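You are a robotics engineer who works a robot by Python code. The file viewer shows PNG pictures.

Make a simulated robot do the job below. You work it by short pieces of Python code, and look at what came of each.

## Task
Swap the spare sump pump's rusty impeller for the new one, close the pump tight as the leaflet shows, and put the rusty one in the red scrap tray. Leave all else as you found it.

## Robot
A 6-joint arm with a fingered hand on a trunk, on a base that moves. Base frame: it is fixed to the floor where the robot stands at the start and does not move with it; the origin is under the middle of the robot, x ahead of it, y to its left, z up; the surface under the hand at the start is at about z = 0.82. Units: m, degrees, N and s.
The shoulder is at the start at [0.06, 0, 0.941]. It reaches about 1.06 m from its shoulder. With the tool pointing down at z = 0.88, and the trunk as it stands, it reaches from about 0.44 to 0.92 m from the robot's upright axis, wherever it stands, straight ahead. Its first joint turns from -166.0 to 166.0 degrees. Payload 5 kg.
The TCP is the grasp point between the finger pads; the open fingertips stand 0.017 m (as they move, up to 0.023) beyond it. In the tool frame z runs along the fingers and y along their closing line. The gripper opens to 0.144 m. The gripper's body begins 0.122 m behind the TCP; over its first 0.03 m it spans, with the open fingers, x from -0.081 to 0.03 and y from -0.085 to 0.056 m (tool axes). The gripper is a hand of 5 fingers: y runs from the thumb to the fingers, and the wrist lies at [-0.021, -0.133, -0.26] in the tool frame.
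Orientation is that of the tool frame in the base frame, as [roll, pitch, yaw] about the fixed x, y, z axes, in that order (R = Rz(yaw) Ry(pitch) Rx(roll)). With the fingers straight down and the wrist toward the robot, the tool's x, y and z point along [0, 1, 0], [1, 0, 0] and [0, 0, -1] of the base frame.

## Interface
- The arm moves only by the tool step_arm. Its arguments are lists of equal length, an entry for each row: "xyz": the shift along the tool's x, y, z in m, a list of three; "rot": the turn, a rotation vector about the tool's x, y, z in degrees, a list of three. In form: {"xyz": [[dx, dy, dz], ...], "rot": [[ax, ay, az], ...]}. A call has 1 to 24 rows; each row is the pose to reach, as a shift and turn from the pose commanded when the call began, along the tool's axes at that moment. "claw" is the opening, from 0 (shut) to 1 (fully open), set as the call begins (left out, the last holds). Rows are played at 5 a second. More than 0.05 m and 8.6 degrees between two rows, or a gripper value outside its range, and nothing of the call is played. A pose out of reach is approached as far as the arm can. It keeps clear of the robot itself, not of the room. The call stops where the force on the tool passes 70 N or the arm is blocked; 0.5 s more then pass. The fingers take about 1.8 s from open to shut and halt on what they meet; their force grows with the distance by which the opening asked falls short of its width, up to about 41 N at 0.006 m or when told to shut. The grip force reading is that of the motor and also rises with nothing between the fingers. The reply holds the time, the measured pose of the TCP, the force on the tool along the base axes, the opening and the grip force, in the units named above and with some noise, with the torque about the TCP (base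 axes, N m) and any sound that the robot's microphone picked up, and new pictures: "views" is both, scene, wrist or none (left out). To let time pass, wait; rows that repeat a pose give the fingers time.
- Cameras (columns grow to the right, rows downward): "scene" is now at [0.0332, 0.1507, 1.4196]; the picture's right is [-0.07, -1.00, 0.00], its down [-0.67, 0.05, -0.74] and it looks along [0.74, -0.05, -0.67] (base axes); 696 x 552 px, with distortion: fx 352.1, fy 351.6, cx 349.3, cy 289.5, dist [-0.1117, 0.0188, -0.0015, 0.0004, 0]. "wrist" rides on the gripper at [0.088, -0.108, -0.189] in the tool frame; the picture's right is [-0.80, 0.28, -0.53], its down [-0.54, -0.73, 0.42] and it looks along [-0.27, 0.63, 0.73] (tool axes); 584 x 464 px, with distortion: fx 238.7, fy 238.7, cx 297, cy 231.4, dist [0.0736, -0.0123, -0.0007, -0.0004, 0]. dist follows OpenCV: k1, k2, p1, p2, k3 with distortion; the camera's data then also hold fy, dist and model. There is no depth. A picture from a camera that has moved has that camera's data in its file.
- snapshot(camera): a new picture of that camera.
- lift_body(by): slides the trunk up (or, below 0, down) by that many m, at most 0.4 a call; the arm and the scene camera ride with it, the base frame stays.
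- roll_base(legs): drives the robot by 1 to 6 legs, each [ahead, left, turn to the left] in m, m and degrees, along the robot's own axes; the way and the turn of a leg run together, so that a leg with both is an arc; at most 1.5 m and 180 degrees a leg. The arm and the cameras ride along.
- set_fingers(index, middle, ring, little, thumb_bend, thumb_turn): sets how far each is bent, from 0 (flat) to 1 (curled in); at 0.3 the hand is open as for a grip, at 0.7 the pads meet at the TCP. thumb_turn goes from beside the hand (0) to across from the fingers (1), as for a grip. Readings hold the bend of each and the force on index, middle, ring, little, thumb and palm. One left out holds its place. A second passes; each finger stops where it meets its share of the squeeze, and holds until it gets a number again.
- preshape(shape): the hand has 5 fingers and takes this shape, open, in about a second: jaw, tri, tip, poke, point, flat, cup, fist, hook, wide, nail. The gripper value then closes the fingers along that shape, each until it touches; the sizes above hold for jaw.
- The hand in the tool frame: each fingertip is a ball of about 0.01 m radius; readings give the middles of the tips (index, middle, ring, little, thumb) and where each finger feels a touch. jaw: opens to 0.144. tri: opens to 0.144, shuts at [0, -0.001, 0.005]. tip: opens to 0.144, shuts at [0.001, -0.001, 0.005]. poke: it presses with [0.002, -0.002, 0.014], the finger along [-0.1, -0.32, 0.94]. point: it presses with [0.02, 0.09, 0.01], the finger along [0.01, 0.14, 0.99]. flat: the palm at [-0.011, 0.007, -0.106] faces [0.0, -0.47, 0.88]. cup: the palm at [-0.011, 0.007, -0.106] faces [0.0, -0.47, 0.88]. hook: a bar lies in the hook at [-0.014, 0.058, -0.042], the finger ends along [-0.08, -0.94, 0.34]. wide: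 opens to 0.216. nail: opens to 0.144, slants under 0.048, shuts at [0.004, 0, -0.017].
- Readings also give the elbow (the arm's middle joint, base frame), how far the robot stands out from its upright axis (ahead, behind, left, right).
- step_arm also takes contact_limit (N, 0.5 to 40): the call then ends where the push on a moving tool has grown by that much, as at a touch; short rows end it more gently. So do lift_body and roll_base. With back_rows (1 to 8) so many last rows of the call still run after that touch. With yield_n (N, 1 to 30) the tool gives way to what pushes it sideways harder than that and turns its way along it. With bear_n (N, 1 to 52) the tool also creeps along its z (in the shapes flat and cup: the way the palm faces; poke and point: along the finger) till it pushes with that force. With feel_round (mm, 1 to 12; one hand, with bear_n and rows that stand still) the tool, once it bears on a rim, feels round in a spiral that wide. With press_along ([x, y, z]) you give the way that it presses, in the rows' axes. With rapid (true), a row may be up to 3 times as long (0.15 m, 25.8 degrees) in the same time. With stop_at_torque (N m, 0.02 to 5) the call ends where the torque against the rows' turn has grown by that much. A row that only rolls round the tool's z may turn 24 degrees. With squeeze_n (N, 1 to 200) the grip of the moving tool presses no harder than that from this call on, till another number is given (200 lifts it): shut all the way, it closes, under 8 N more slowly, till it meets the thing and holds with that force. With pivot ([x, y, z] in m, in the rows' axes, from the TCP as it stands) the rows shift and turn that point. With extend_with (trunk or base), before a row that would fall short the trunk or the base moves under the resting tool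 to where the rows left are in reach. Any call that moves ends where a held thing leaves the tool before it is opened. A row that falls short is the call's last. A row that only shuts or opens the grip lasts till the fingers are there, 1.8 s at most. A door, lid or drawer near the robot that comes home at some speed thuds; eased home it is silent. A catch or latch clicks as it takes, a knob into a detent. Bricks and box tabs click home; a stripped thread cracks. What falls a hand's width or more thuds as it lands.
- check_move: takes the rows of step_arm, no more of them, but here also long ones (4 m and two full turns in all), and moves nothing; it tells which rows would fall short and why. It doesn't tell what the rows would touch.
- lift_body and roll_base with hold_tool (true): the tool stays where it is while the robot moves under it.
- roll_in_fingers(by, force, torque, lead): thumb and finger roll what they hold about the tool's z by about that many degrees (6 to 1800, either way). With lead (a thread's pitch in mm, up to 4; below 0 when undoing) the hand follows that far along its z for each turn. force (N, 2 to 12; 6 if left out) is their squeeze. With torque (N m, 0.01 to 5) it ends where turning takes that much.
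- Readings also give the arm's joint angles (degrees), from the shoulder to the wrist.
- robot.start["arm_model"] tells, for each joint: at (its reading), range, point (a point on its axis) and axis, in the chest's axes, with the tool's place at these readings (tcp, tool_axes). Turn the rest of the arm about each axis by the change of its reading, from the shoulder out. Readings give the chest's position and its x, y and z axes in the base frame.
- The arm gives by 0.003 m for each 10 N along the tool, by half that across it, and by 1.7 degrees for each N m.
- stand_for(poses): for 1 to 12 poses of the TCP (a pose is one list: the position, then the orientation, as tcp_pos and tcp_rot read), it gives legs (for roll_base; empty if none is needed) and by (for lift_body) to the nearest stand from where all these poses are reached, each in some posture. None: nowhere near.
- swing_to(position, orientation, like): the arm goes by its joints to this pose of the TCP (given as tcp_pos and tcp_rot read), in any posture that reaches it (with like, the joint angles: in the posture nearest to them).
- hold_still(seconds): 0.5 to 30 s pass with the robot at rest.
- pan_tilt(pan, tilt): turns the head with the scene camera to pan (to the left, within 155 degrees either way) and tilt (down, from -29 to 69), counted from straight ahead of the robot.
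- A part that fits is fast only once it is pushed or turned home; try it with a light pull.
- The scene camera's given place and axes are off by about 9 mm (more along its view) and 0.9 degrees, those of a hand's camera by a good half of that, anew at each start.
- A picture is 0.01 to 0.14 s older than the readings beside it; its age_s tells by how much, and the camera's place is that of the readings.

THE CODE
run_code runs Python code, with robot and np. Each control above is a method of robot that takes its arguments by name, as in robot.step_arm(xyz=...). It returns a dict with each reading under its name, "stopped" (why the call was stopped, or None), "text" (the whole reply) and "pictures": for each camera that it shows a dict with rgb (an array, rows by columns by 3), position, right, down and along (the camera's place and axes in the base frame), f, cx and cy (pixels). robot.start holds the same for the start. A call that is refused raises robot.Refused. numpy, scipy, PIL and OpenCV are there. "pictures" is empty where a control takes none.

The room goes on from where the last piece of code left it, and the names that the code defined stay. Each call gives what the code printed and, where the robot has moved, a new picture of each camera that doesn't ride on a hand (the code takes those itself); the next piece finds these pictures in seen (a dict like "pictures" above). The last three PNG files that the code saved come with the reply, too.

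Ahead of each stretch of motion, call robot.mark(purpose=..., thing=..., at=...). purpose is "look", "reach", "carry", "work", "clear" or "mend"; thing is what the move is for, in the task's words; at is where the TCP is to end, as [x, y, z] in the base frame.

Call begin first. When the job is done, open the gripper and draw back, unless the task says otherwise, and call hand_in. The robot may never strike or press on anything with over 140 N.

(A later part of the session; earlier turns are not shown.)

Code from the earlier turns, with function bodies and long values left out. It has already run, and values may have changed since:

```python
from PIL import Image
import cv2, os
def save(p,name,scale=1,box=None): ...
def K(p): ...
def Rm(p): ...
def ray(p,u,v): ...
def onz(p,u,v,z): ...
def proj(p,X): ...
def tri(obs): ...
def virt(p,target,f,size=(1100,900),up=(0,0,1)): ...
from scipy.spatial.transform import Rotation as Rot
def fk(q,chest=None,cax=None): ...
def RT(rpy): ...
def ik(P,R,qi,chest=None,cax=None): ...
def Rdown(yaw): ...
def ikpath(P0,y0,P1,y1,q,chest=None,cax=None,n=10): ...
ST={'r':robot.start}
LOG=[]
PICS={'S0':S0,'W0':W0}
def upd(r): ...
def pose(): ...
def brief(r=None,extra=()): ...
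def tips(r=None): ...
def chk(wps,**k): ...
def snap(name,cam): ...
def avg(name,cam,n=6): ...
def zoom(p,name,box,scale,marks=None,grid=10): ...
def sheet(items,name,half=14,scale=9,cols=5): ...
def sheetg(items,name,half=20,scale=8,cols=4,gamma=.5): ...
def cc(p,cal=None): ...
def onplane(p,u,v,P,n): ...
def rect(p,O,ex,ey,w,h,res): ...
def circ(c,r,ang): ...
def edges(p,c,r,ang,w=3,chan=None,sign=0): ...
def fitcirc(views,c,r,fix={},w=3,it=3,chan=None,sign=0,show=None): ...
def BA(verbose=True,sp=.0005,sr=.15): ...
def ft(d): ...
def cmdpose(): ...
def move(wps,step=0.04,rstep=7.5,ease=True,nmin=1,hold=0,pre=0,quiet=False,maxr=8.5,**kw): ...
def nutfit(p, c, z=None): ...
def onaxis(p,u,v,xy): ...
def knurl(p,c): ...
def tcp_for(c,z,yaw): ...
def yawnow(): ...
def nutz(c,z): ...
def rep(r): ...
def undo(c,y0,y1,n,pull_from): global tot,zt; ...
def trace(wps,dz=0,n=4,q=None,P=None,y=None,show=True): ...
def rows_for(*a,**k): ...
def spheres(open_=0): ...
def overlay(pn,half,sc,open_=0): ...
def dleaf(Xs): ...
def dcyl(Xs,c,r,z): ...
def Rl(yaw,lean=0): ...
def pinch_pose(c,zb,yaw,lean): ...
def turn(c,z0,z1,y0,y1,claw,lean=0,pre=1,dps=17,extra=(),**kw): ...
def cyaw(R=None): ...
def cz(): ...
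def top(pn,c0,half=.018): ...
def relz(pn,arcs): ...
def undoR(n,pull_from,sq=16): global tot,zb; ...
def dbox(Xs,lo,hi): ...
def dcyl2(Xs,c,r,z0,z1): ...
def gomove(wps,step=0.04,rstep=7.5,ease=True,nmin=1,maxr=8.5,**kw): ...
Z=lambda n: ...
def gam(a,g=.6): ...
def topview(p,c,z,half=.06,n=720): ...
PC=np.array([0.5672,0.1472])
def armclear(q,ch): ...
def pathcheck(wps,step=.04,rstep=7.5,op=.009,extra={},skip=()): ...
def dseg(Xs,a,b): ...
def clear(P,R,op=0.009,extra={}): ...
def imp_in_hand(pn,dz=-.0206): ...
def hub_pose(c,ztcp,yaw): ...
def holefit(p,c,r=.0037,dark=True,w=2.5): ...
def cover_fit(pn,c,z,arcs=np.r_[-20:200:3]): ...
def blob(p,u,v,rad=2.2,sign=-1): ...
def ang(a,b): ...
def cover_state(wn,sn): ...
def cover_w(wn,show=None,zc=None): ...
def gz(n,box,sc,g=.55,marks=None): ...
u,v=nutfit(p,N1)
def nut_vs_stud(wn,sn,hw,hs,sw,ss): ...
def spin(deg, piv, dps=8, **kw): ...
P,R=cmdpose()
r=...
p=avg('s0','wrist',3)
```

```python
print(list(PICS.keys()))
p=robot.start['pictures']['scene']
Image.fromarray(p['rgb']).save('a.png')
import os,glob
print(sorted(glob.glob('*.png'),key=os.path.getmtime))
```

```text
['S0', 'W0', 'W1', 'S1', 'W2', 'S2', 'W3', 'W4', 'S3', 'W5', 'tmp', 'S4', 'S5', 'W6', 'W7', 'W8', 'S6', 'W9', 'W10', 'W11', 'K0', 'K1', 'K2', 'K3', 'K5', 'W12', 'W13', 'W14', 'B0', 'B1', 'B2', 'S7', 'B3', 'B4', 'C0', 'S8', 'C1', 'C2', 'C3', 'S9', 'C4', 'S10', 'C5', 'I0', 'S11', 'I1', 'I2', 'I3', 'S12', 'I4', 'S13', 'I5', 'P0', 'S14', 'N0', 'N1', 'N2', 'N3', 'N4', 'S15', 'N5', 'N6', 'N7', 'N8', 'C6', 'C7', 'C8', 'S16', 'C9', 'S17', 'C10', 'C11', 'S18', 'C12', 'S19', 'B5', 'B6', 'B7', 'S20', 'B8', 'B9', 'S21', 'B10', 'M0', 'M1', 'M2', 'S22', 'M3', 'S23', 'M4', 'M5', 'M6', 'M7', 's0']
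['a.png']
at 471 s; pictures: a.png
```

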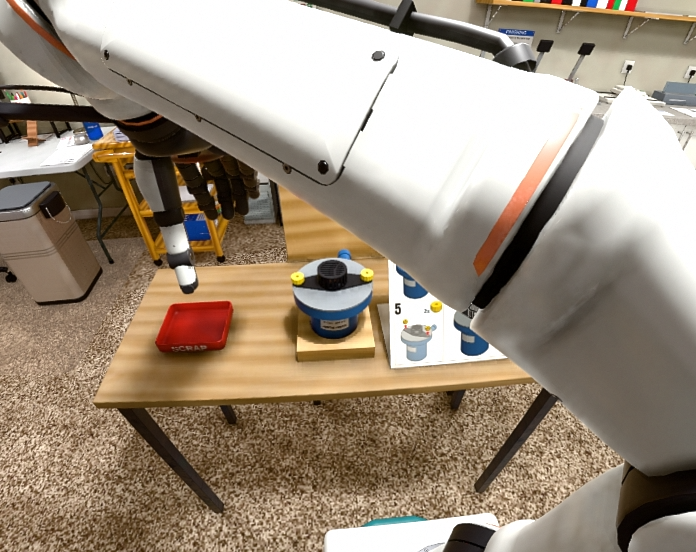

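```python
ims=[]
for n in ['S1','S2','S3','S4','S5','S7','S8','S12','S14']:
    ims.append(cv2.resize(PICS[n]['rgb'],(464,368)))
Image.fromarray(np.vstack([np.hstack(ims[i:i+3]) for i in (0,3,6)])).save('a.png')
ims=[]
for n in ['W1','W2','W3','W4','W5','W6','W9','W10','W12']:
    ims.append(cv2.resize(PICS[n]['rgb'],(464,368)))
Image.fromarray(np.vstack([np.hstack(ims[i:i+3]) for i in (0,3,6)])).save('b.png')
```

```text
at 471 s; pictures: a.png, b.png
```

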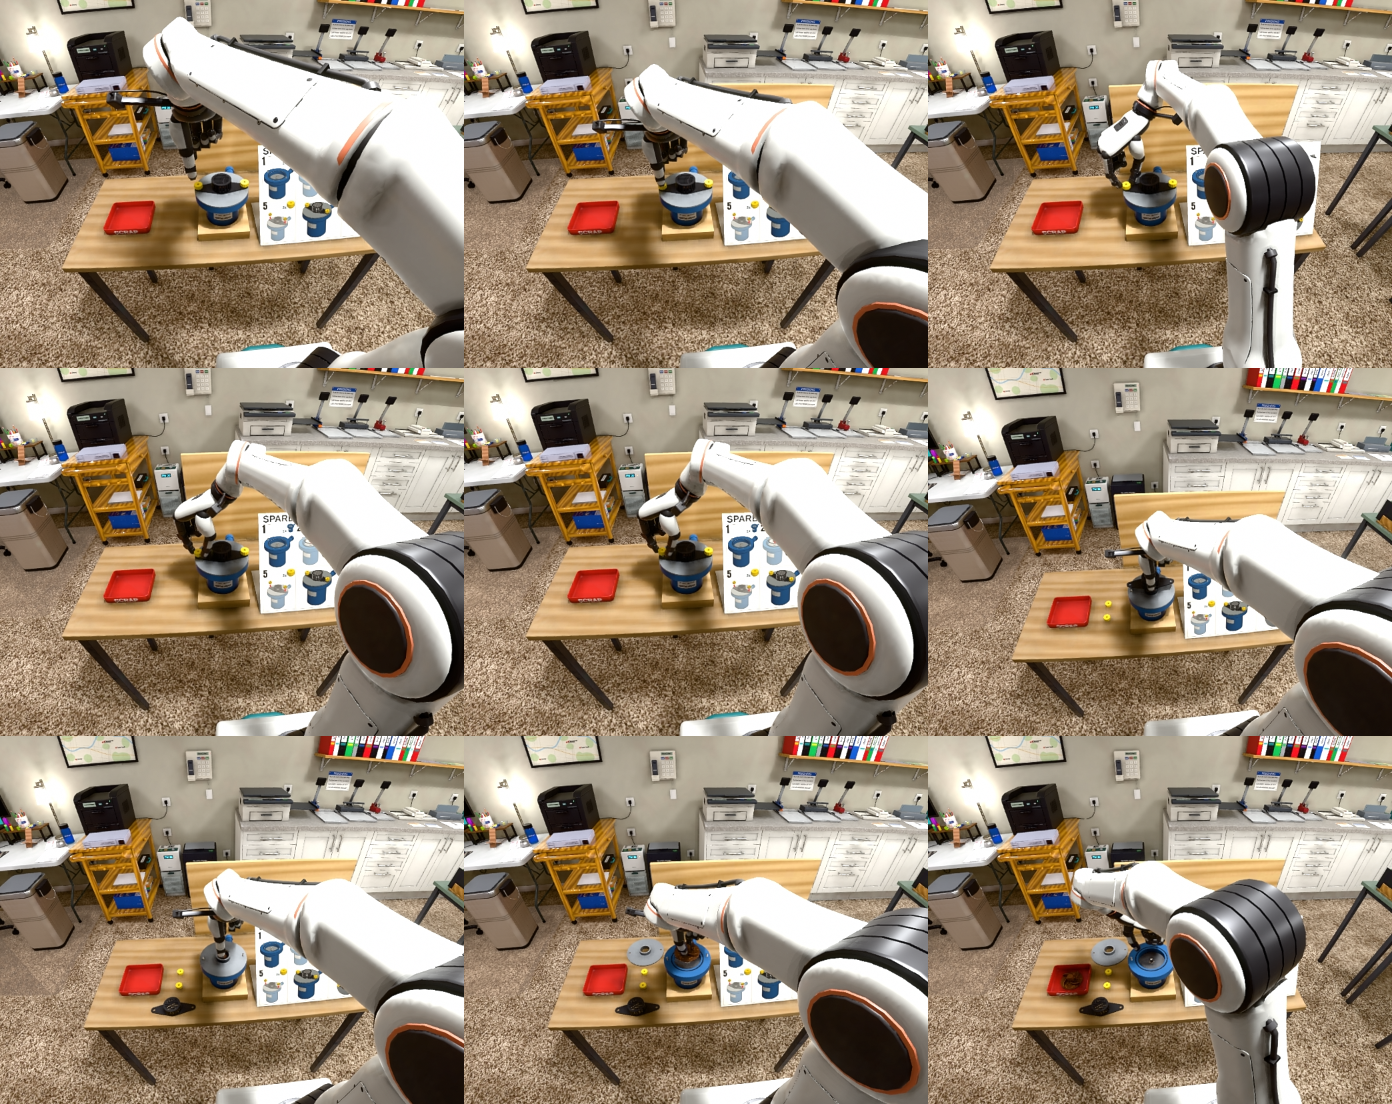

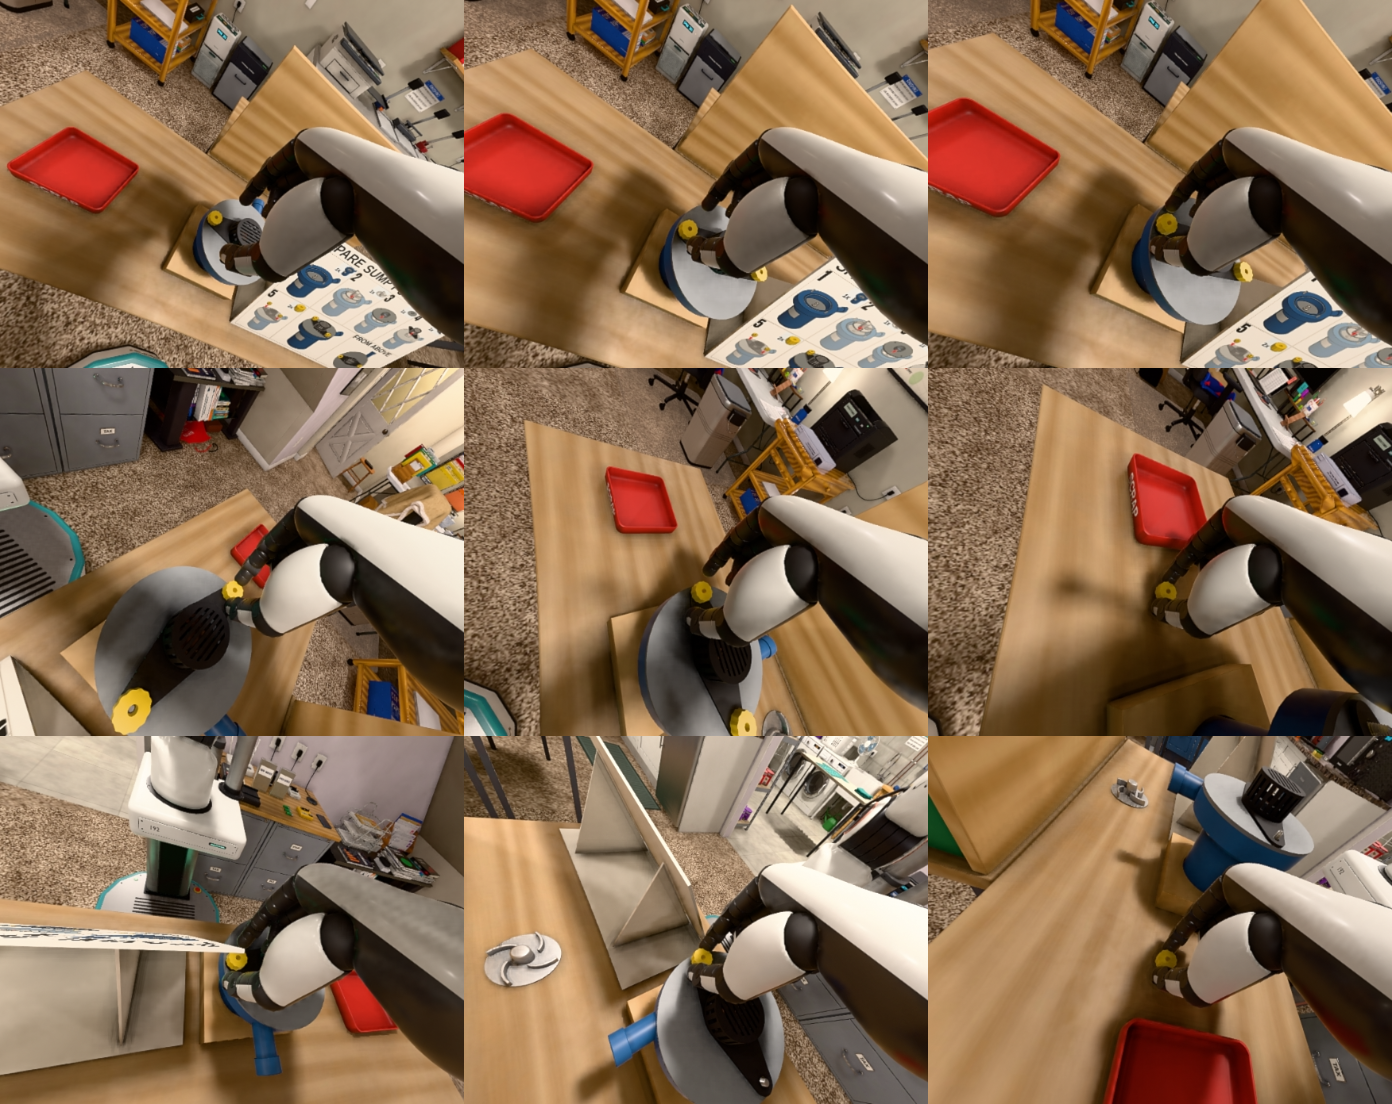

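```python
for i,r in enumerate(LOG[:62]):
    print(i,r['t'],(r['stopped'] or '')[:40],r['tcp_pos'],r['tcp_rot'][2],'F',r['force'],'Tz',r['torque'][2],'w',r['grip_width'],r['finger_force'],r['finger forces'][0],r['finger forces'][4])
a=np.hstack([zoom(PICS['S5'],None,(380,300,520,380),7,grid=0)])
Image.fromarray(a).save('a.png')
```

```text
0 0.9  [0.4345, 0.319, 1.1629] 90.0 F [0.0, -0.5, -0.4] Tz -0.03 w 0.1401 0.0 0.0 0.1
1 2.9  [0.5215, 0.2166, 1.09] 90.0 F [0.3, -0.1, 0.2] Tz 0.0 w 0.0572 0.0 0.0 0.1
2 4.1  [0.5665, 0.2145, 1.0219] 90.0 F [0.5, 0.3, 0.0] Tz -0.01 w 0.0416 0.0 0.0 0.0
3 6.0  [0.5672, 0.2164, 0.9855] 89.9 F [0.3, 0.1, 1.4] Tz -0.04 w 0.0363 0.0 1.2 0.1
4 6.6  [0.5693, 0.2116, 0.9883] 89.9 F [-0.2, -0.6, 0.0] Tz -0.01 w 0.0389 0.0 0.0 0.0
5 44.8 the arm has no room for the strokes [0.5711, 0.2187, 0.9929] -159.9 F [0.9, 1.4, 0.1] Tz 0.0 w 0.0181 7.3 6.8 6.0
6 50.6  [0.5675, 0.2166, 0.9961] 75.1 F [-0.2, 0.1, 0.6] Tz 0.03 w 0.03 0.1 0.1 0.0
7 51.7  [0.5702, 0.2156, 0.9852] 64.8 F [0.4, 0.0, 0.0] Tz 0.01 w 0.03 0.1 0.6 0.0
8 71.1  [0.5664, 0.2152, 0.9885] 139.3 F [-0.5, -0.3, 0.7] Tz 0.04 w 0.0475 0.1 0.0 0.0
9 73.5 stopped in row 8: the held thing left th [0.5671, 0.2152, 0.9879] 50.0 F [0.3, -0.3, -0.1] Tz 0.03 w 0.0289 0.0 0.0 0.0
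10 76.5  [0.5676, 0.2173, 0.9878] 150.1 F [-4.4, 0.6, 3.4] Tz -0.05 w 0.0179 14.4 12.8 18.1
11 80.7  [0.5693, 0.2147, 0.9872] 44.8 F [0.7, -0.2, 2.5] Tz 0.02 w 0.0304 0.1 2.0 0.1
12 83.9  [0.567, 0.2171, 0.9886] 150.1 F [-0.5, 1.1, 1.0] Tz -0.01 w 0.017 14.5 14.3 12.7
13 87.2  [0.5682, 0.2144, 0.9876] 45.0 F [-0.6, -0.4, 0.5] Tz -0.01 w 0.0343 0.1 0.1 0.1
14 90.4  [0.5671, 0.2168, 0.9889] 149.9 F [-2.8, -0.1, -0.3] Tz 0.0 w 0.022 13.5 10.9 14.7
15 94.8  [0.5685, 0.2161, 0.9888] 44.9 F [-0.5, -0.5, 0.1] Tz 0.02 w 0.038 0.0 0.0 0.0
16 98.0  [0.5684, 0.2163, 0.9885] 150.1 F [-2.1, -0.2, -0.3] Tz 0.01 w 0.0221 14.0 11.2 12.9
17 101.5  [0.5678, 0.2145, 0.9893] 45.0 F [-1.6, -1.2, 1.0] Tz 0.0 w 0.0368 0.1 0.1 0.0
18 104.9  [0.5676, 0.2167, 0.9903] 149.8 F [-3.2, 1.0, 0.1] Tz 0.01 w 0.02 14.1 13.0 13.3
19 108.2  [0.5696, 0.2141, 0.9901] 44.7 F [0.0, -0.4, 1.1] Tz -0.01 w 0.0377 0.1 0.0 0.0
20 111.4  [0.5683, 0.2159, 0.9892] 149.9 F [-3.2, 1.9, 1.3] Tz -0.04 w 0.0204 13.8 12.9 12.4
21 115.1  [0.5695, 0.2148, 0.9907] 45.0 F [-0.7, 0.0, -0.3] Tz 0.01 w 0.0384 0.1 0.0 0.1
22 118.9  [0.5676, 0.2166, 0.9897] 150.0 F [-0.8, 2.1, -0.6] Tz 0.0 w 0.0199 13.6 12.9 11.2
23 122.3  [0.5697, 0.214, 0.9897] 45.0 F [-0.4, 0.1, -0.8] Tz 0.01 w 0.0363 0.0 0.0 0.0
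24 125.7  [0.5676, 0.2163, 0.9909] 149.8 F [-2.5, 1.0, -4.6] Tz -0.01 w 0.0194 14.1 11.8 12.0
25 129.5  [0.5673, 0.2141, 0.9915] 44.7 F [-0.5, 0.2, 1.1] Tz 0.01 w 0.0354 0.0 0.0 0.0
26 132.9  [0.5678, 0.2168, 0.9931] 150.1 F [-1.4, 1.1, -4.3] Tz -0.04 w 0.0209 14.3 11.4 11.7
27 136.8  [0.5693, 0.2148, 0.9905] 45.1 F [-0.8, 0.4, 0.1] Tz 0.0 w 0.0354 0.0 0.0 0.0
28 140.3  [0.5676, 0.2171, 0.991] 149.9 F [-1.7, 2.3, -5.1] Tz -0.01 w 0.0187 13.7 12.9 11.4
29 144.4  [0.5692, 0.2156, 0.9891] 45.1 F [0.5, -0.2, -0.3] Tz -0.01 w 0.0387 0.0 0.0 0.1
30 147.9  [0.5677, 0.2163, 0.9894] 150.1 F [-3.8, 1.5, -4.6] Tz -0.03 w 0.0212 13.9 11.0 11.4
31 152.2  [0.5695, 0.2137, 0.9912] 44.9 F [-1.1, 0.2, -0.2] Tz 0.02 w 0.0373 0.1 0.1 0.1
32 155.5  [0.5693, 0.2158, 0.9925] 150.1 F [-2.5, 0.3, -4.7] Tz -0.02 w 0.0201 14.1 11.9 12.7
33 159.5  [0.5687, 0.2121, 0.9908] 45.1 F [-0.4, -0.1, 0.1] Tz -0.02 w 0.0358 0.0 0.0 0.0
34 163.2  [0.5692, 0.2162, 0.9952] 150.0 F [-0.4, 0.0, -0.5] Tz 0.0 w 0.0201 13.9 12.7 12.4
35 166.0  [0.5592, 0.3221, 0.8463] 150.0 F [-0.3, 0.2, 0.6] Tz -0.01 w 0.0201 14.2 12.5 12.5
36 167.5 stopped in row 5: the force on the tool  [0.5607, 0.3206, 0.8376] 150.0 F [-0.8, -0.1, 0.3] Tz -0.01 w 0.0202 14.2 13.8 12.9
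37 169.9  [0.5603, 0.3198, 0.8865] 150.0 F [-0.1, -0.9, -0.3] Tz 0.01 w 0.0366 0.0 0.0 0.0
38 172.3  [0.5603, 0.3208, 1.0358] 150.0 F [-0.8, 0.0, 0.2] Tz 0.02 w 0.0361 0.1 0.0 0.0
39 177.1  [0.5685, 0.1154, 1.04] -70.2 F [-0.6, -0.1, -0.1] Tz 0.0 w 0.0361 0.1 0.1 0.1
40 179.0  [0.5687, 0.0802, 1.0012] -112.2 F [0.1, 0.4, 0.2] Tz -0.03 w 0.0361 0.0 0.1 0.0
41 180.1  [0.5681, 0.0814, 0.9892] -113.8 F [0.0, -0.1, 0.9] Tz -0.02 w 0.0361 0.0 0.1 0.0
42 182.6  [0.5669, 0.0804, 0.9878] -47.9 F [-2.1, 2.8, 0.8] Tz -0.19 w 0.0198 19.5 18.2 19.5
43 186.7  [0.5698, 0.081, 0.9867] -117.0 F [-0.8, -0.2, -0.7] Tz -0.01 w 0.0344 0.0 0.1 0.0
44 189.3  [0.5683, 0.081, 0.9874] -48.2 F [0.6, 0.3, 0.3] Tz -0.14 w 0.019 14.3 12.9 14.8
45 192.0  [0.5686, 0.0821, 0.9854] -117.3 F [0.2, 0.2, 0.7] Tz 0.0 w 0.0335 0.0 0.0 0.0
46 194.6  [0.5666, 0.0795, 0.9859] -48.0 F [0.1, -0.4, -0.3] Tz -0.08 w 0.0191 15.6 14.1 14.5
47 197.3  [0.5674, 0.0807, 0.986] -117.1 F [0.3, -0.1, 0.6] Tz 0.01 w 0.0344 0.0 0.0 0.0
48 200.0  [0.5671, 0.0785, 0.9872] -47.8 F [-1.1, 0.1, 0.4] Tz -0.06 w 0.0178 15.8 15.1 15.0
49 202.7  [0.5682, 0.0808, 0.9868] -117.0 F [0.5, 0.3, -0.5] Tz 0.03 w 0.0339 0.1 0.0 0.0
50 205.3  [0.5673, 0.0797, 0.9879] -47.7 F [2.4, 1.2, -0.3] Tz -0.04 w 0.0184 15.4 13.2 15.9
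51 208.0  [0.5685, 0.0822, 0.9868] -117.2 F [-0.5, -0.2, -0.3] Tz 0.03 w 0.0331 0.1 0.0 0.0
52 210.7  [0.5664, 0.0798, 0.9876] -48.0 F [0.6, -0.5, 0.1] Tz -0.1 w 0.0178 15.9 15.5 16.1
53 213.6  [0.5677, 0.082, 0.9883] -117.4 F [0.6, -0.5, -0.6] Tz -0.02 w 0.0329 0.1 0.0 0.0
54 216.1  [0.5677, 0.0798, 0.9868] -48.1 F [0.8, -0.3, -0.5] Tz -0.03 w 0.0179 15.9 15.5 17.1
55 218.8  [0.5681, 0.0821, 0.9885] -117.1 F [0.1, -0.6, -0.3] Tz -0.03 w 0.0327 0.1 0.0 0.0
56 221.5  [0.5664, 0.0805, 0.9868] -48.0 F [-1.2, -1.7, 0.7] Tz -0.13 w 0.018 16.0 16.7 16.0
57 224.3  [0.5681, 0.0817, 0.9857] -117.4 F [-0.4, -0.8, -0.7] Tz 0.01 w 0.0335 0.2 0.1 0.1
58 226.8  [0.568, 0.0814, 0.9854] -95.2 F [-0.2, -0.6, -0.1] Tz -0.02 w 0.0153 40.1 38.1 37.5
59 228.7  [0.567, 0.0789, 0.9849] -50.2 F [1.5, -1.6, 1.0] Tz -0.02 w 0.0153 41.2 37.7 38.6
60 231.2  [0.5683, 0.0813, 0.9868] -112.2 F [0.4, 0.4, -0.3] Tz 0.01 w 0.0372 0.1 0.0 0.0
61 233.8  [0.5676, 0.0807, 0.9874] -97.3 F [4.0, -0.2, 1.1] Tz -0.02 w 0.0157 41.9 37.0 41.3
at 471 s; pictures: a.png
```

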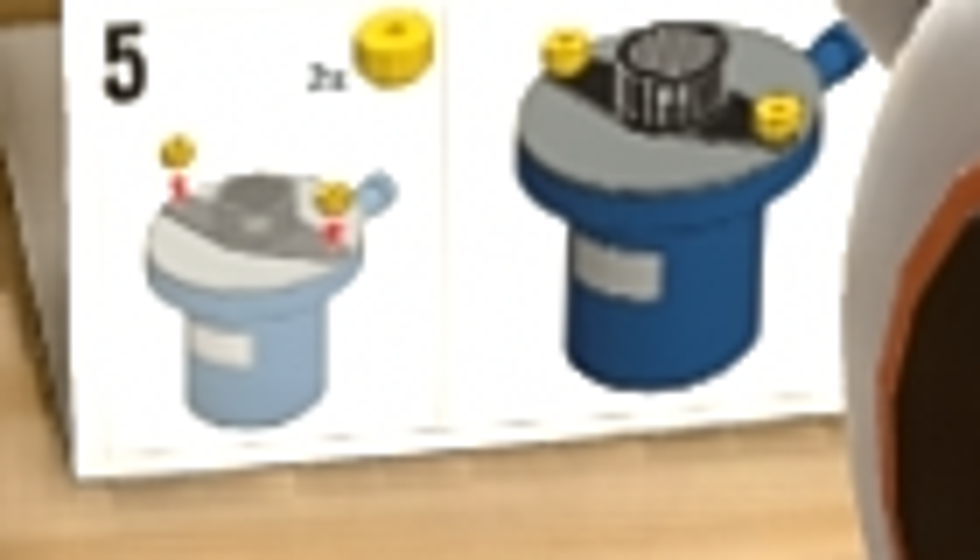

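```python
NL=np.array([0.5645,0.2145])
robot.mark(purpose='work',thing='left thumb nut of the pump',at=[0.5645,0.2145,0.989])
TOT=105
def cyc(c,zb,y0,y1,lean=0,op=.25,sq=16,tq=.2,dps=17,zr=None):
    r=turn(c,cz(),zr or zb,cyaw(),y0,op,lean=lean,dps=21);rep(r)
    if r['stopped']: return r
    r=turn(c,zb,zb,y0,y1,0,lean=lean,dps=dps,squeeze_n=sq,stop_at_torque=tq);rep(r)
    return r
r=cyc(NL,0.9845,152,44)
print(nutz(NL,0.9878))
p=avg('s1','wrist',3);Image.fromarray(gz('s1',(250,230,350,330),7)).save('a.png')
```

```text
475.3 None [0.5663, 0.2155, 0.9893] 152.0 F [-0.3, -0.9, -0.6] Tz 0.0 w 0.0356 0.1 0.0 
479.0 None [0.5638, 0.214, 0.9877] 43.8 F [-3.5, -2.8, 2.5] Tz 0.02 w 0.018 16.8 15.7 
(np.float64(0.9882), np.float64(0.6), np.float64(26.0))
at 479 s; pictures: scene, a.png
```

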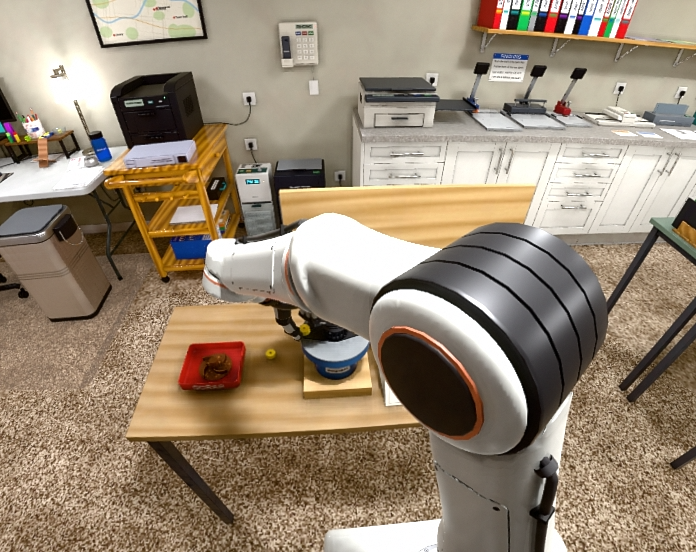

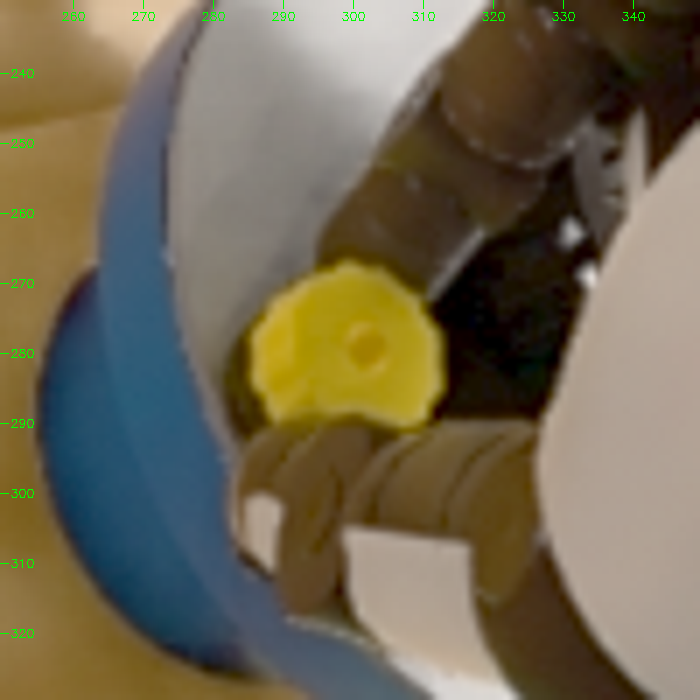

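```python
NL=np.array([0.5641,0.2142]);TOT+=108
for i in range(4):
    r=cyc(NL,0.9843,152,44);TOT+=108
    print(TOT,nutz(NL,0.987))
    if r['stopped']: break
p=avg('s1','wrist',3);Image.fromarray(gz('s1',(250,230,350,330),7)).save('a.png')
```

```text
483.8 None [0.5645, 0.2141, 0.9898] 151.8 F [-0.6, 0.6, -0.1] Tz 0.03 w 0.0356 0.1 0.0 
487.4 None [0.5643, 0.2129, 0.9897] 44.0 F [-2.0, -1.2, -0.1] Tz 0.02 w 0.0207 14.2 14.8 
321 (np.float64(0.9865), np.float64(0.3), np.float64(5.1))
491.4 None [0.5647, 0.2145, 0.9894] 151.8 F [0.9, 0.4, 0.9] Tz -0.01 w 0.0372 0.1 0.0 
495.1 None [0.5648, 0.2133, 0.9877] 43.7 F [-1.6, 0.3, 0.3] Tz 0.06 w 0.0184 12.0 14.0 
429 (np.float64(0.9864), np.float64(0.2), np.float64(26.3))
498.8 None [0.5656, 0.2158, 0.989] 151.9 F [0.3, -0.4, 0.5] Tz 0.05 w 0.0367 0.0 0.0 
503.3 None [0.5634, 0.2128, 0.9886] 44.2 F [-1.2, 0.0, -0.3] Tz 0.03 w 0.0206 14.1 14.6 
537 (np.float64(0.9853), np.float64(0.8), np.float64(1.8))
507.6 None [0.5653, 0.2151, 0.9896] 152.0 F [0.4, 0.4, 0.8] Tz 0.0 w 0.0357 0.0 0.0 
511.5 None [0.5641, 0.2129, 0.9885] 44.0 F [-1.2, -0.5, 1.4] Tz 0.01 w 0.0188 14.0 15.0 
645 (np.float64(0.9859), np.float64(1.2), np.float64(28.1))
at 512 s; pictures: scene, a.png
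```

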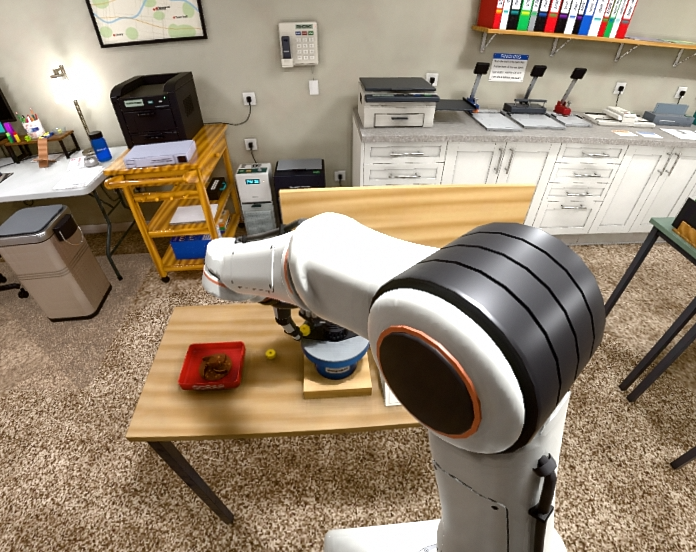

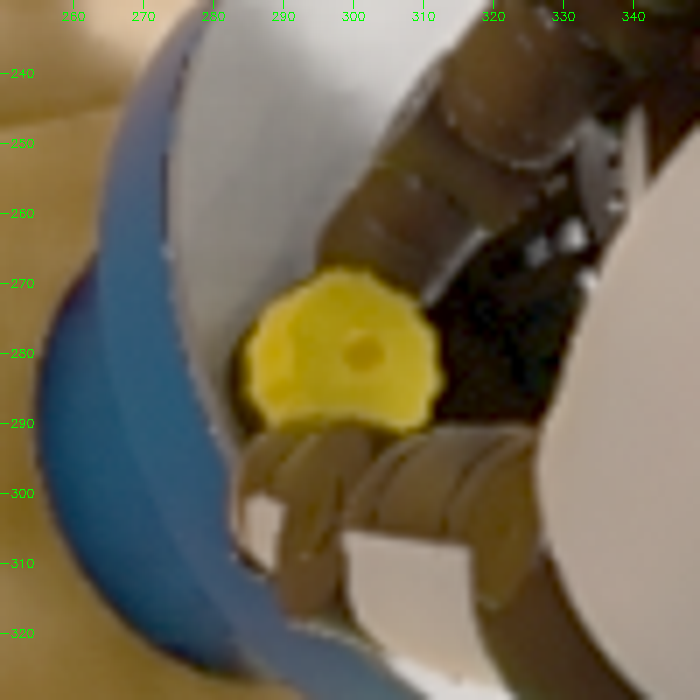

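```python
NL=np.array([0.5638,0.214])
for i in range(5):
    r=cyc(NL,0.9836,152,44);TOT+=108
    print(TOT,nutz(NL,0.9855))
    if r['stopped']: break
p=avg('s1','wrist',3);Image.fromarray(gz('s1',(250,230,350,330),7)).save('a.png')
```

```text
515.3 None [0.5652, 0.2154, 0.9897] 152.5 F [0.5, 0.9, -0.2] Tz 0.01 w 0.0374 0.1 0.0 
519.0 None [0.564, 0.2135, 0.9869] 44.2 F [0.4, 2.3, 1.7] Tz 0.07 w 0.0178 18.3 16.3 
753 (np.float64(0.9858), np.float64(1.4), np.float64(27.6))
522.7 None [0.5651, 0.2151, 0.9891] 152.0 F [0.2, 0.0, -0.2] Tz 0.01 w 0.0363 0.0 0.1 
526.4 None [0.564, 0.2134, 0.9882] 44.1 F [0.2, -0.7, 1.8] Tz 0.06 w 0.0183 21.1 15.0 
861 (np.float64(0.9864), np.float64(0.2), np.float64(28.6))
530.2 None [0.5641, 0.2141, 0.9896] 152.3 F [0.3, 0.0, -0.5] Tz 0.0 w 0.0363 0.0 0.0 
534.0 None [0.5652, 0.2131, 0.9884] 43.8 F [0.1, 1.2, 2.0] Tz 0.07 w 0.0156 18.3 15.5 
969 (np.float64(0.9851), np.float64(0.1), np.float64(9.9))
537.8 None [0.5649, 0.2153, 0.9886] 152.2 F [0.5, -0.1, 2.2] Tz -0.01 w 0.0362 0.0 1.9 
541.3 None [0.5636, 0.213, 0.9888] 44.3 F [-5.5, 2.3, 1.1] Tz 0.02 w 0.0184 12.9 16.9 
1077 (np.float64(0.9844), np.float64(0.3), np.float64(27.6))
545.9 None [0.5612, 0.2155, 0.9878] 151.8 F [-6.6, 1.8, 0.2] Tz -0.22 w 0.0359 0.1 6.3 
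550.7 None [0.5661, 0.2182, 0.9869] 44.3 F [4.8, 11.4, -1.2] Tz -0.03 w 0.0118 14.4 18.8 
1185 (np.float64(0.9757), np.float64(2.9), np.float64(2.4))
at 551 s; pictures: scene, a.png
```

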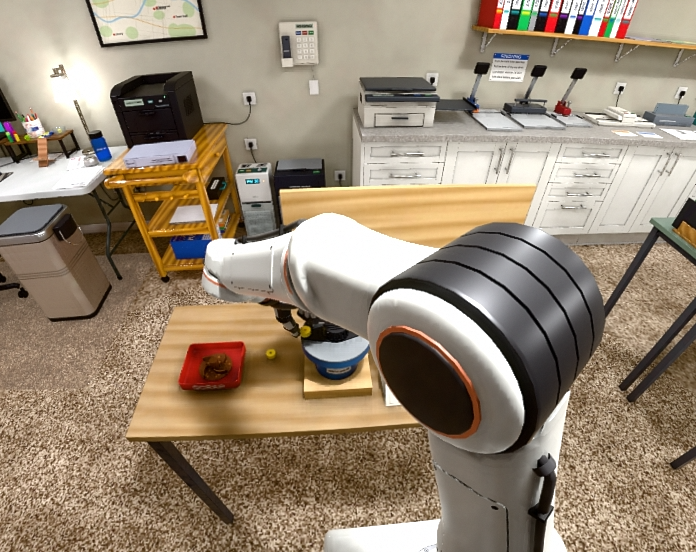

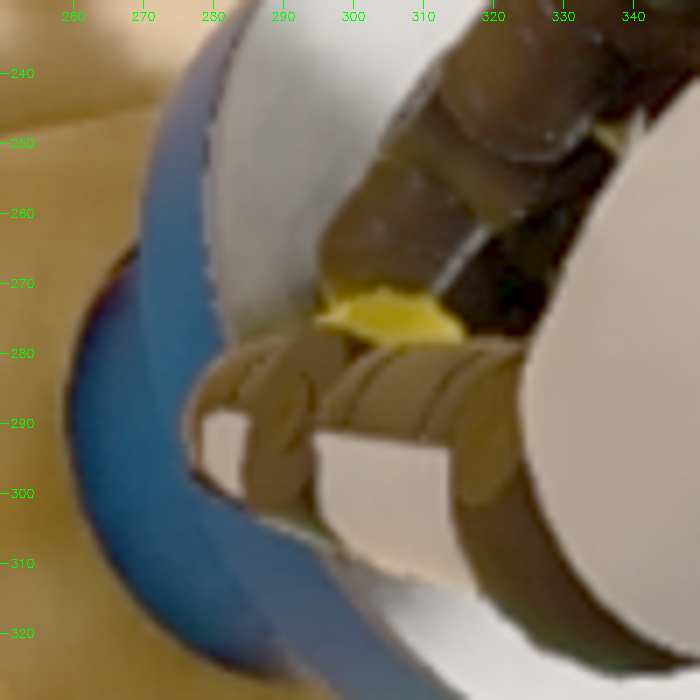

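```python
print(ST['r']['text'])
print(LOG[-2]['text'])
print(cmdpose()[0],tips())
Image.fromarray(np.hstack([gz('s0',(190,170,400,400),4),gz('s1',(190,170,400,400),4)])).save('a.png')
ps=avg('s2','scene',6)
Image.fromarray(np.hstack([gz('S23',(250,290,400,410),5),gz('s2',(250,290,400,410),5)])).save('b.png')
```

```text
t: 550.7
tcp_pos: [0.5661, 0.2182, 0.9869]
tcp_rot: [-179.9, -0.5, 44.3]
force: [4.8, 11.4, -1.2]
torque: [0.0, 0.01, -0.03]
grip_width: 0.0118
finger_force: 16.2
shape: tip
bend: [0.66, 1.0, 1.0, 1.0, 0.69, 0.99]
finger forces: [14.4, 0.1, 0.1, 0.0, 18.8, 0.0]
fingertips: [[0.0012, 0.0175, 0.0048], [-0.0117, -0.0033, -0.0837], [-0.0352, -0.0068, -0.0933], [-0.0532, -0.007, -0.0998], [0.0085, -0.0148, 0.0052]]
touch: [[-0.001, 0.0125, 0.0071], -, -, -, [0.0029, -0.0083, 0.0053]]
joint angles: [-36.7, 13.3, 0.0, 107.7, -62.7, 71.6, 85.2]
elbow: [0.1556, 0.0707, 1.4248]
joints allow a turn about the tool's z of: [150.0, -50.0]
trunk travel left (down, up): [-0.5, 0.09]
robot x, y, heading: [0.0013, -0.0003, 0.0]
stands out: [0.625, 0.319, 0.385, 0.319]
chest position: [0.0017, 0.002, 1.0909]
chest axes: [[1.0, -0.0001, -0.0013], [0.0001, 1.0, -0.0021], [0.0013, 0.0021, 1.0]]
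head pan, tilt: [-4.1, 42.1]
t: 545.9
tcp_pos: [0.5612, 0.2155, 0.9878]
tcp_rot: [179.9, 0.1, 151.8]
force: [-6.6, 1.8, 0.2]
torque: [0.06, 0.1, -0.22]
grip_width: 0.0359
finger_force: 0.1
shape: tip
bend: [0.59, 0.93, 0.95, 0.96, 0.6, 0.99]
finger forces: [0.1, 0.0, 0.0, 0.1, 6.3, 0.0]
fingertips: [[-0.0009, 0.0287, 0.0063], [-0.0119, -0.0051, -0.0675], [-0.0347, -0.0097, -0.0781], [-0.0518, -0.0115, -0.0873], [0.0046, -0.0316, 0.0056]]
touch: [-, -, -, -, [-0.0017, -0.033, 0.0166]]
joint angles: [-10.8, 9.4, 0.0, 112.7, 31.9, 48.5, -93.5]
elbow: [0.1573, 0.0179, 1.4338]
joints allow a turn about the tool's z of: [20.0, -80.0]
trunk travel left (down, up): [-0.5, 0.09]
robot x, y, heading: [0.0012, -0.0003, 0.0]
stands out: [0.655, 0.319, 0.319, 0.319]
chest position: [0.0003, 0.0015, 1.0902]
chest axes: [[1.0, 0.0002, -0.0004], [-0.0002, 1.0, -0.0009], [0.0004, 0.0009, 1.0]]
head pan, tilt: [-4.1, 42.1]
[0.5642 0.2131 0.988 ] [[0.5792 0.2065 0.9821]
 [0.555  0.2118 1.0705]
 [0.5357 0.1978 1.0799]
 [0.5226 0.1853 1.0862]
 [0.5619 0.2348 0.9818]]
at 551 s; pictures: scene, a.png, b.png
```

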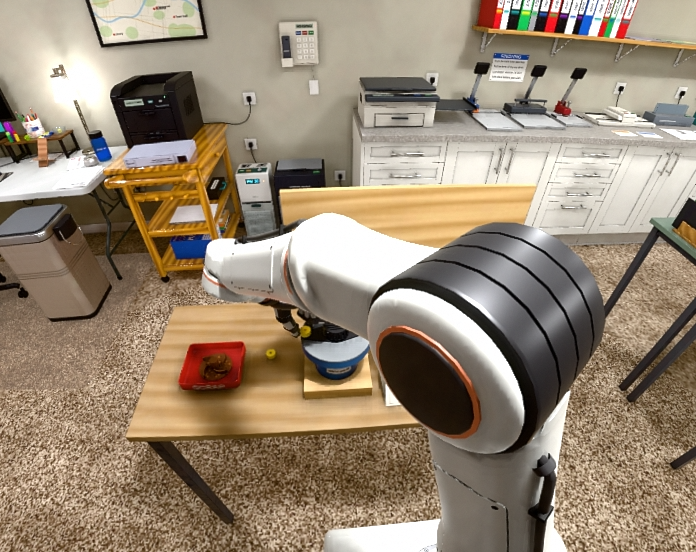

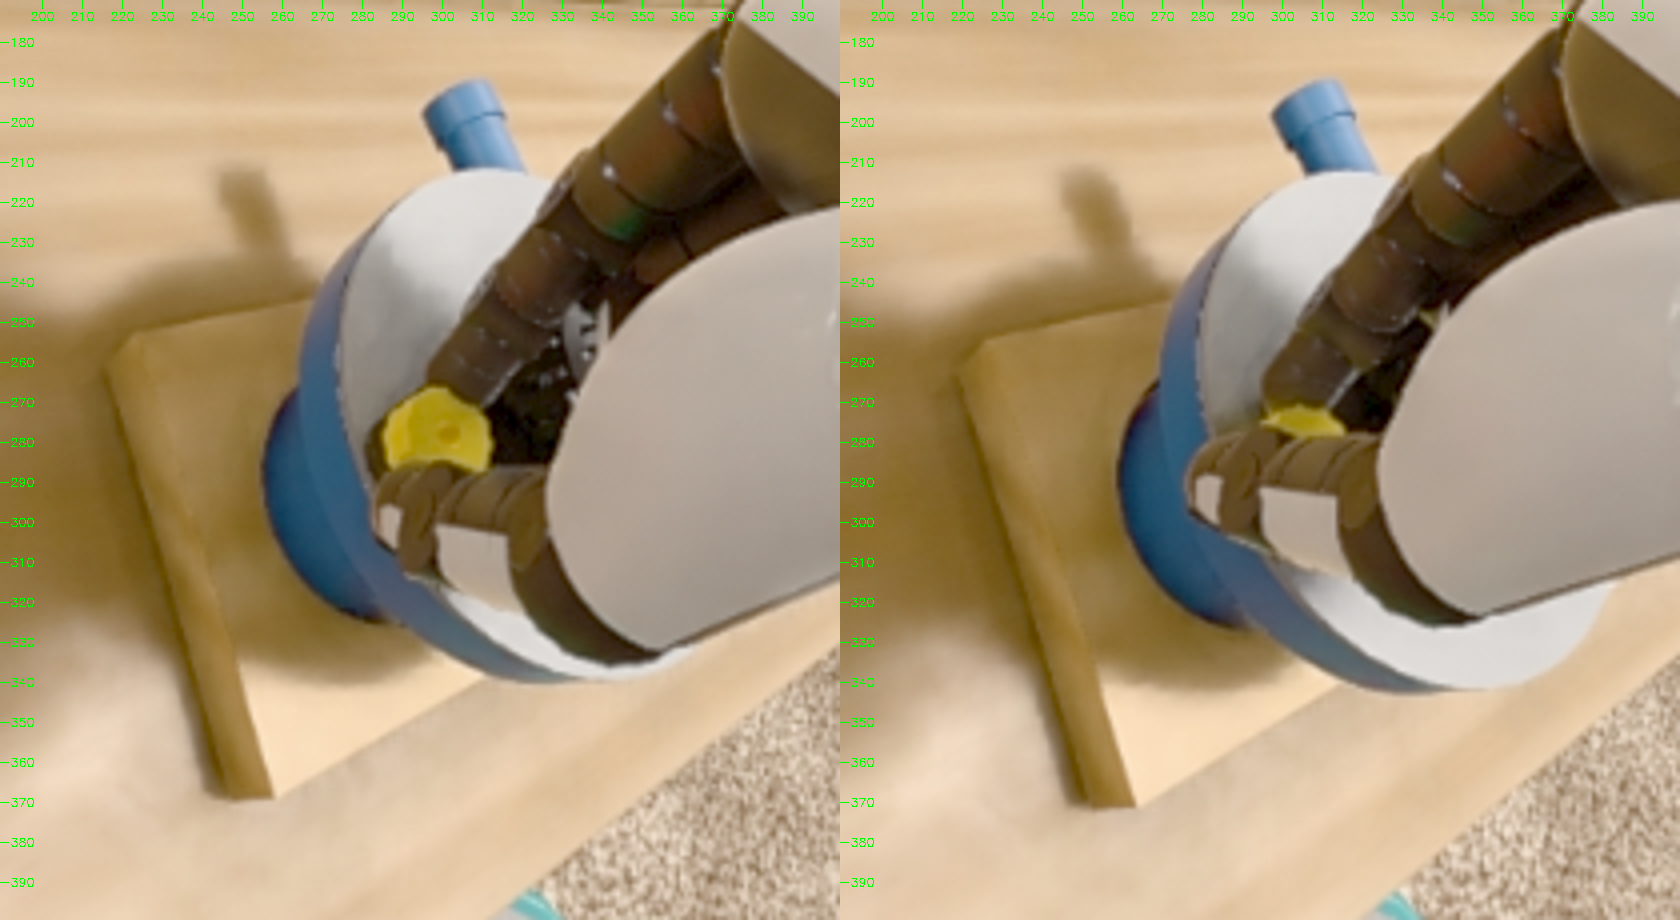

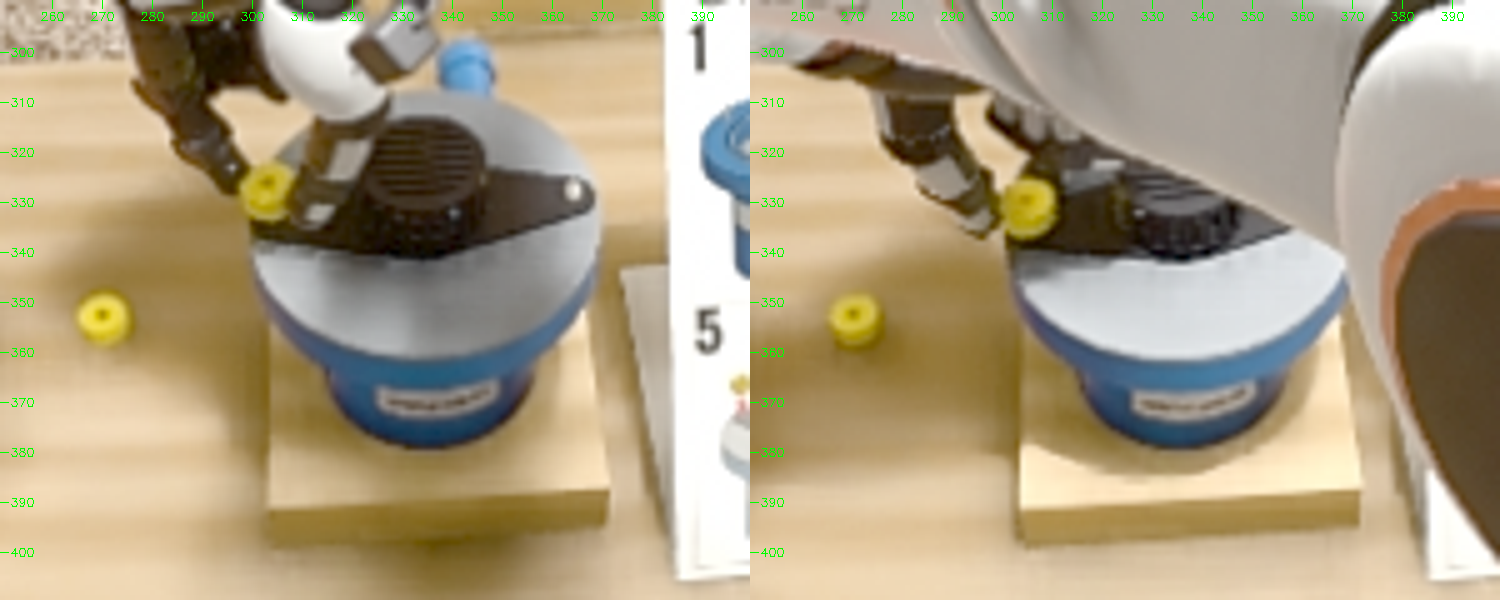

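```python
robot.mark(purpose='work',thing='left thumb nut of the pump',at=[0.564,0.214,0.987])
NL=np.array([0.564,0.214])
r=turn(NL,0.9855,0.9828,cyaw(),124,.25,dps=21);rep(r);print(r['fingertips'],r['touch'])
print(nutz(NL,0.985))
p=avg('s3','wrist',3);Image.fromarray(gz('s3',(250,230,350,330),7)).save('a.png')
pc=cc('s3');u,v=nutfit(pc,[*NL,0.985]);print(u,v,onz(pc,u,v,0.985))
```

```text
555.3 None [0.5646, 0.2144, 0.987] 123.9 F [0.4, 0.0, -0.5] Tz -0.04 w 0.0389 0.0 0.0 
Traceback (most recent call last):
  File "code108", line 3, in <module>
    r=turn(NL,0.9855,0.9828,cyaw(),124,.25,dps=21);rep(r);print(r['fingertips'],r['touch'])
                                                                                ~^^^^^^^^^
KeyError: 'touch'
at 555 s; pictures: scene
```

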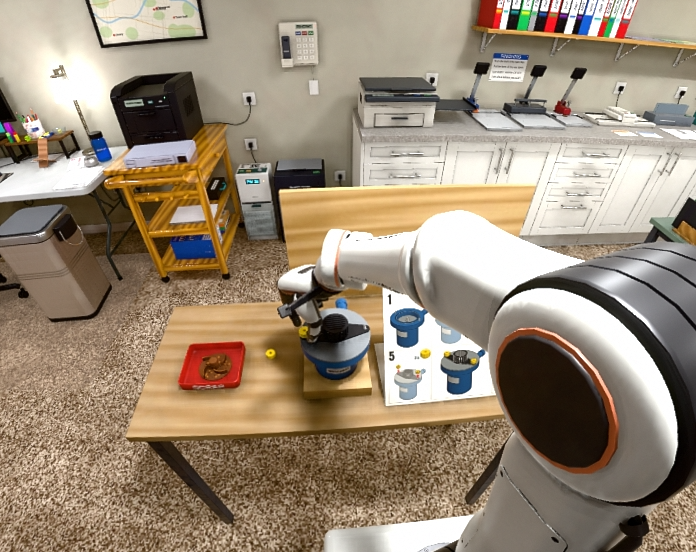

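```python
print(r['fingertips'])
print(nutz(NL,0.985))
p=avg('s3','wrist',4);Image.fromarray(gz('s3',(230,200,400,380),5)).save('a.png')
pc=cc('s3');u,v=nutfit(pc,[*NL,0.985]);print(u,v,onz(pc,u,v,0.985))
print(ST['r']['text'])
```

```text
[[0.0013, 0.0283, 0.0043], [-0.0125, -0.0063, -0.0682], [-0.0347, -0.01, -0.0786], [-0.0527, -0.0111, -0.088], [0.0001, -0.029, 0.0034]]
(np.float64(0.979), np.float64(0.0), np.float64(18.5))
298.9876493346371 282.4367798988139 [0.5595 0.2144 0.985 ]
t: 555.3
tcp_pos: [0.5646, 0.2144, 0.987]
tcp_rot: [179.9, 0.1, 123.9]
force: [0.4, 0.0, -0.5]
torque: [-0.01, -0.03, -0.04]
grip_width: 0.0389
finger_force: 0.0
shape: tip
bend: [0.59, 0.93, 0.95, 0.96, 0.6, 1.0]
finger forces: [0.0, 0.1, 0.0, 0.0, 0.0, 0.1]
fingertips: [[0.0013, 0.0283, 0.0043], [-0.0125, -0.0063, -0.0682], [-0.0347, -0.01, -0.0786], [-0.0527, -0.0111, -0.088], [0.0001, -0.029, 0.0034]]
joint angles: [-16.7, 3.3, 0.0, 120.2, 20.5, 26.4, -46.0]
elbow: [0.118, 0.0178, 1.4407]
joints allow a turn about the tool's z of: [0.0, -110.0]
trunk travel left (down, up): [-0.5, 0.09]
robot x, y, heading: [0.0013, -0.0003, 0.0]
stands out: [0.641, 0.319, 0.319, 0.319]
chest position: [0.0007, 0.0001, 1.0906]
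chest axes: [[1.0, 0.0, -0.0007], [0.0, 1.0, -0.0008], [0.0007, 0.0008, 1.0]]
head pan, tilt: [-4.1, 42.1]
at 555 s; pictures: a.png
```

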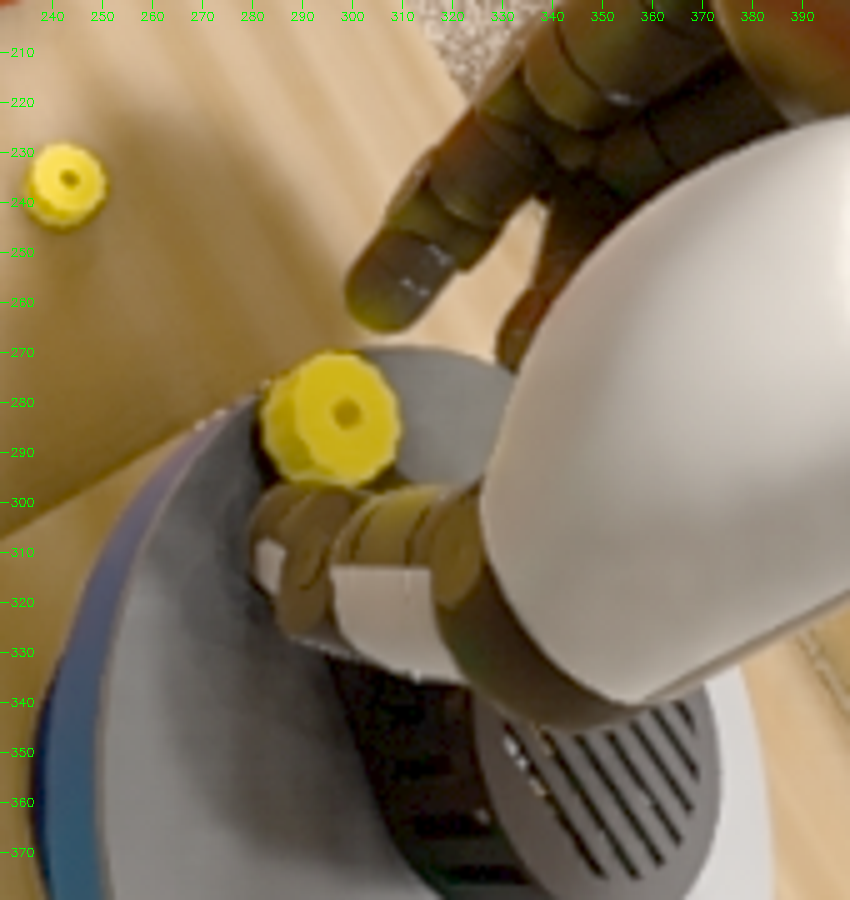

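```python
avg('s4','scene',8)
for n in ['S0','S21','S23','s4']:
    p=cc(n);print(n,p['position'])
    for c in ([0.564,0.214,0.985],[0.569,0.079,0.975]):
        print(proj(p,c))
def tv(n,z,half=.11,c=PC):
    p=cc(n);return rect(p,np.array([c[0]+half,c[1]+half,z]),np.array([0,-1,0]),np.array([-1,0,0]),2*half,2*half,2*half/550)[:550,:550].copy()
ims=[tv(n,0.975) for n in ['S0','S21','s4']]
for a in ims:
    cv2.line(a,(0,275),(550,275),(0,255,0),1);cv2.line(a,(275,0),(275,550),(0,255,0),1)
Image.fromarray(np.hstack(ims)).save('a.png')
p=cc('s4')
u,v=proj(p,[0.572,0.079,0.975])[0];u,v=blob(p,u,v,sign=1);print('right stud',u,v,onz(p,u,v,0.974))
p=cc('S23')
u,v=proj(p,[0.569,0.079,0.975])[0];u,v=blob(p,u,v,sign=1);print('right stud before',u,v,onz(p,u,v,0.974))
```

```text
S0 [0.0357 0.1538 1.4205]
[[297.3914 276.7929]]
[[366.3489 275.6789]]
S21 [0.0362 0.1534 1.5704]
[[304.0163 328.6305]]
[[364.1259 326.5687]]
S23 [0.0367 0.1535 1.5704]
[[304.0554 328.6958]]
[[364.1898 326.6298]]
s4 [0.0364 0.1535 1.5704]
[[304.041  328.6463]]
[[364.1598 326.5825]]
right stud 364.819321769705 322.56912317349844 [0.5821 0.076  0.974 ]
right stud before 364.45550302839354 327.24097500037993 [0.568  0.0785 0.974 ]
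at 555 s; pictures: a.png
```

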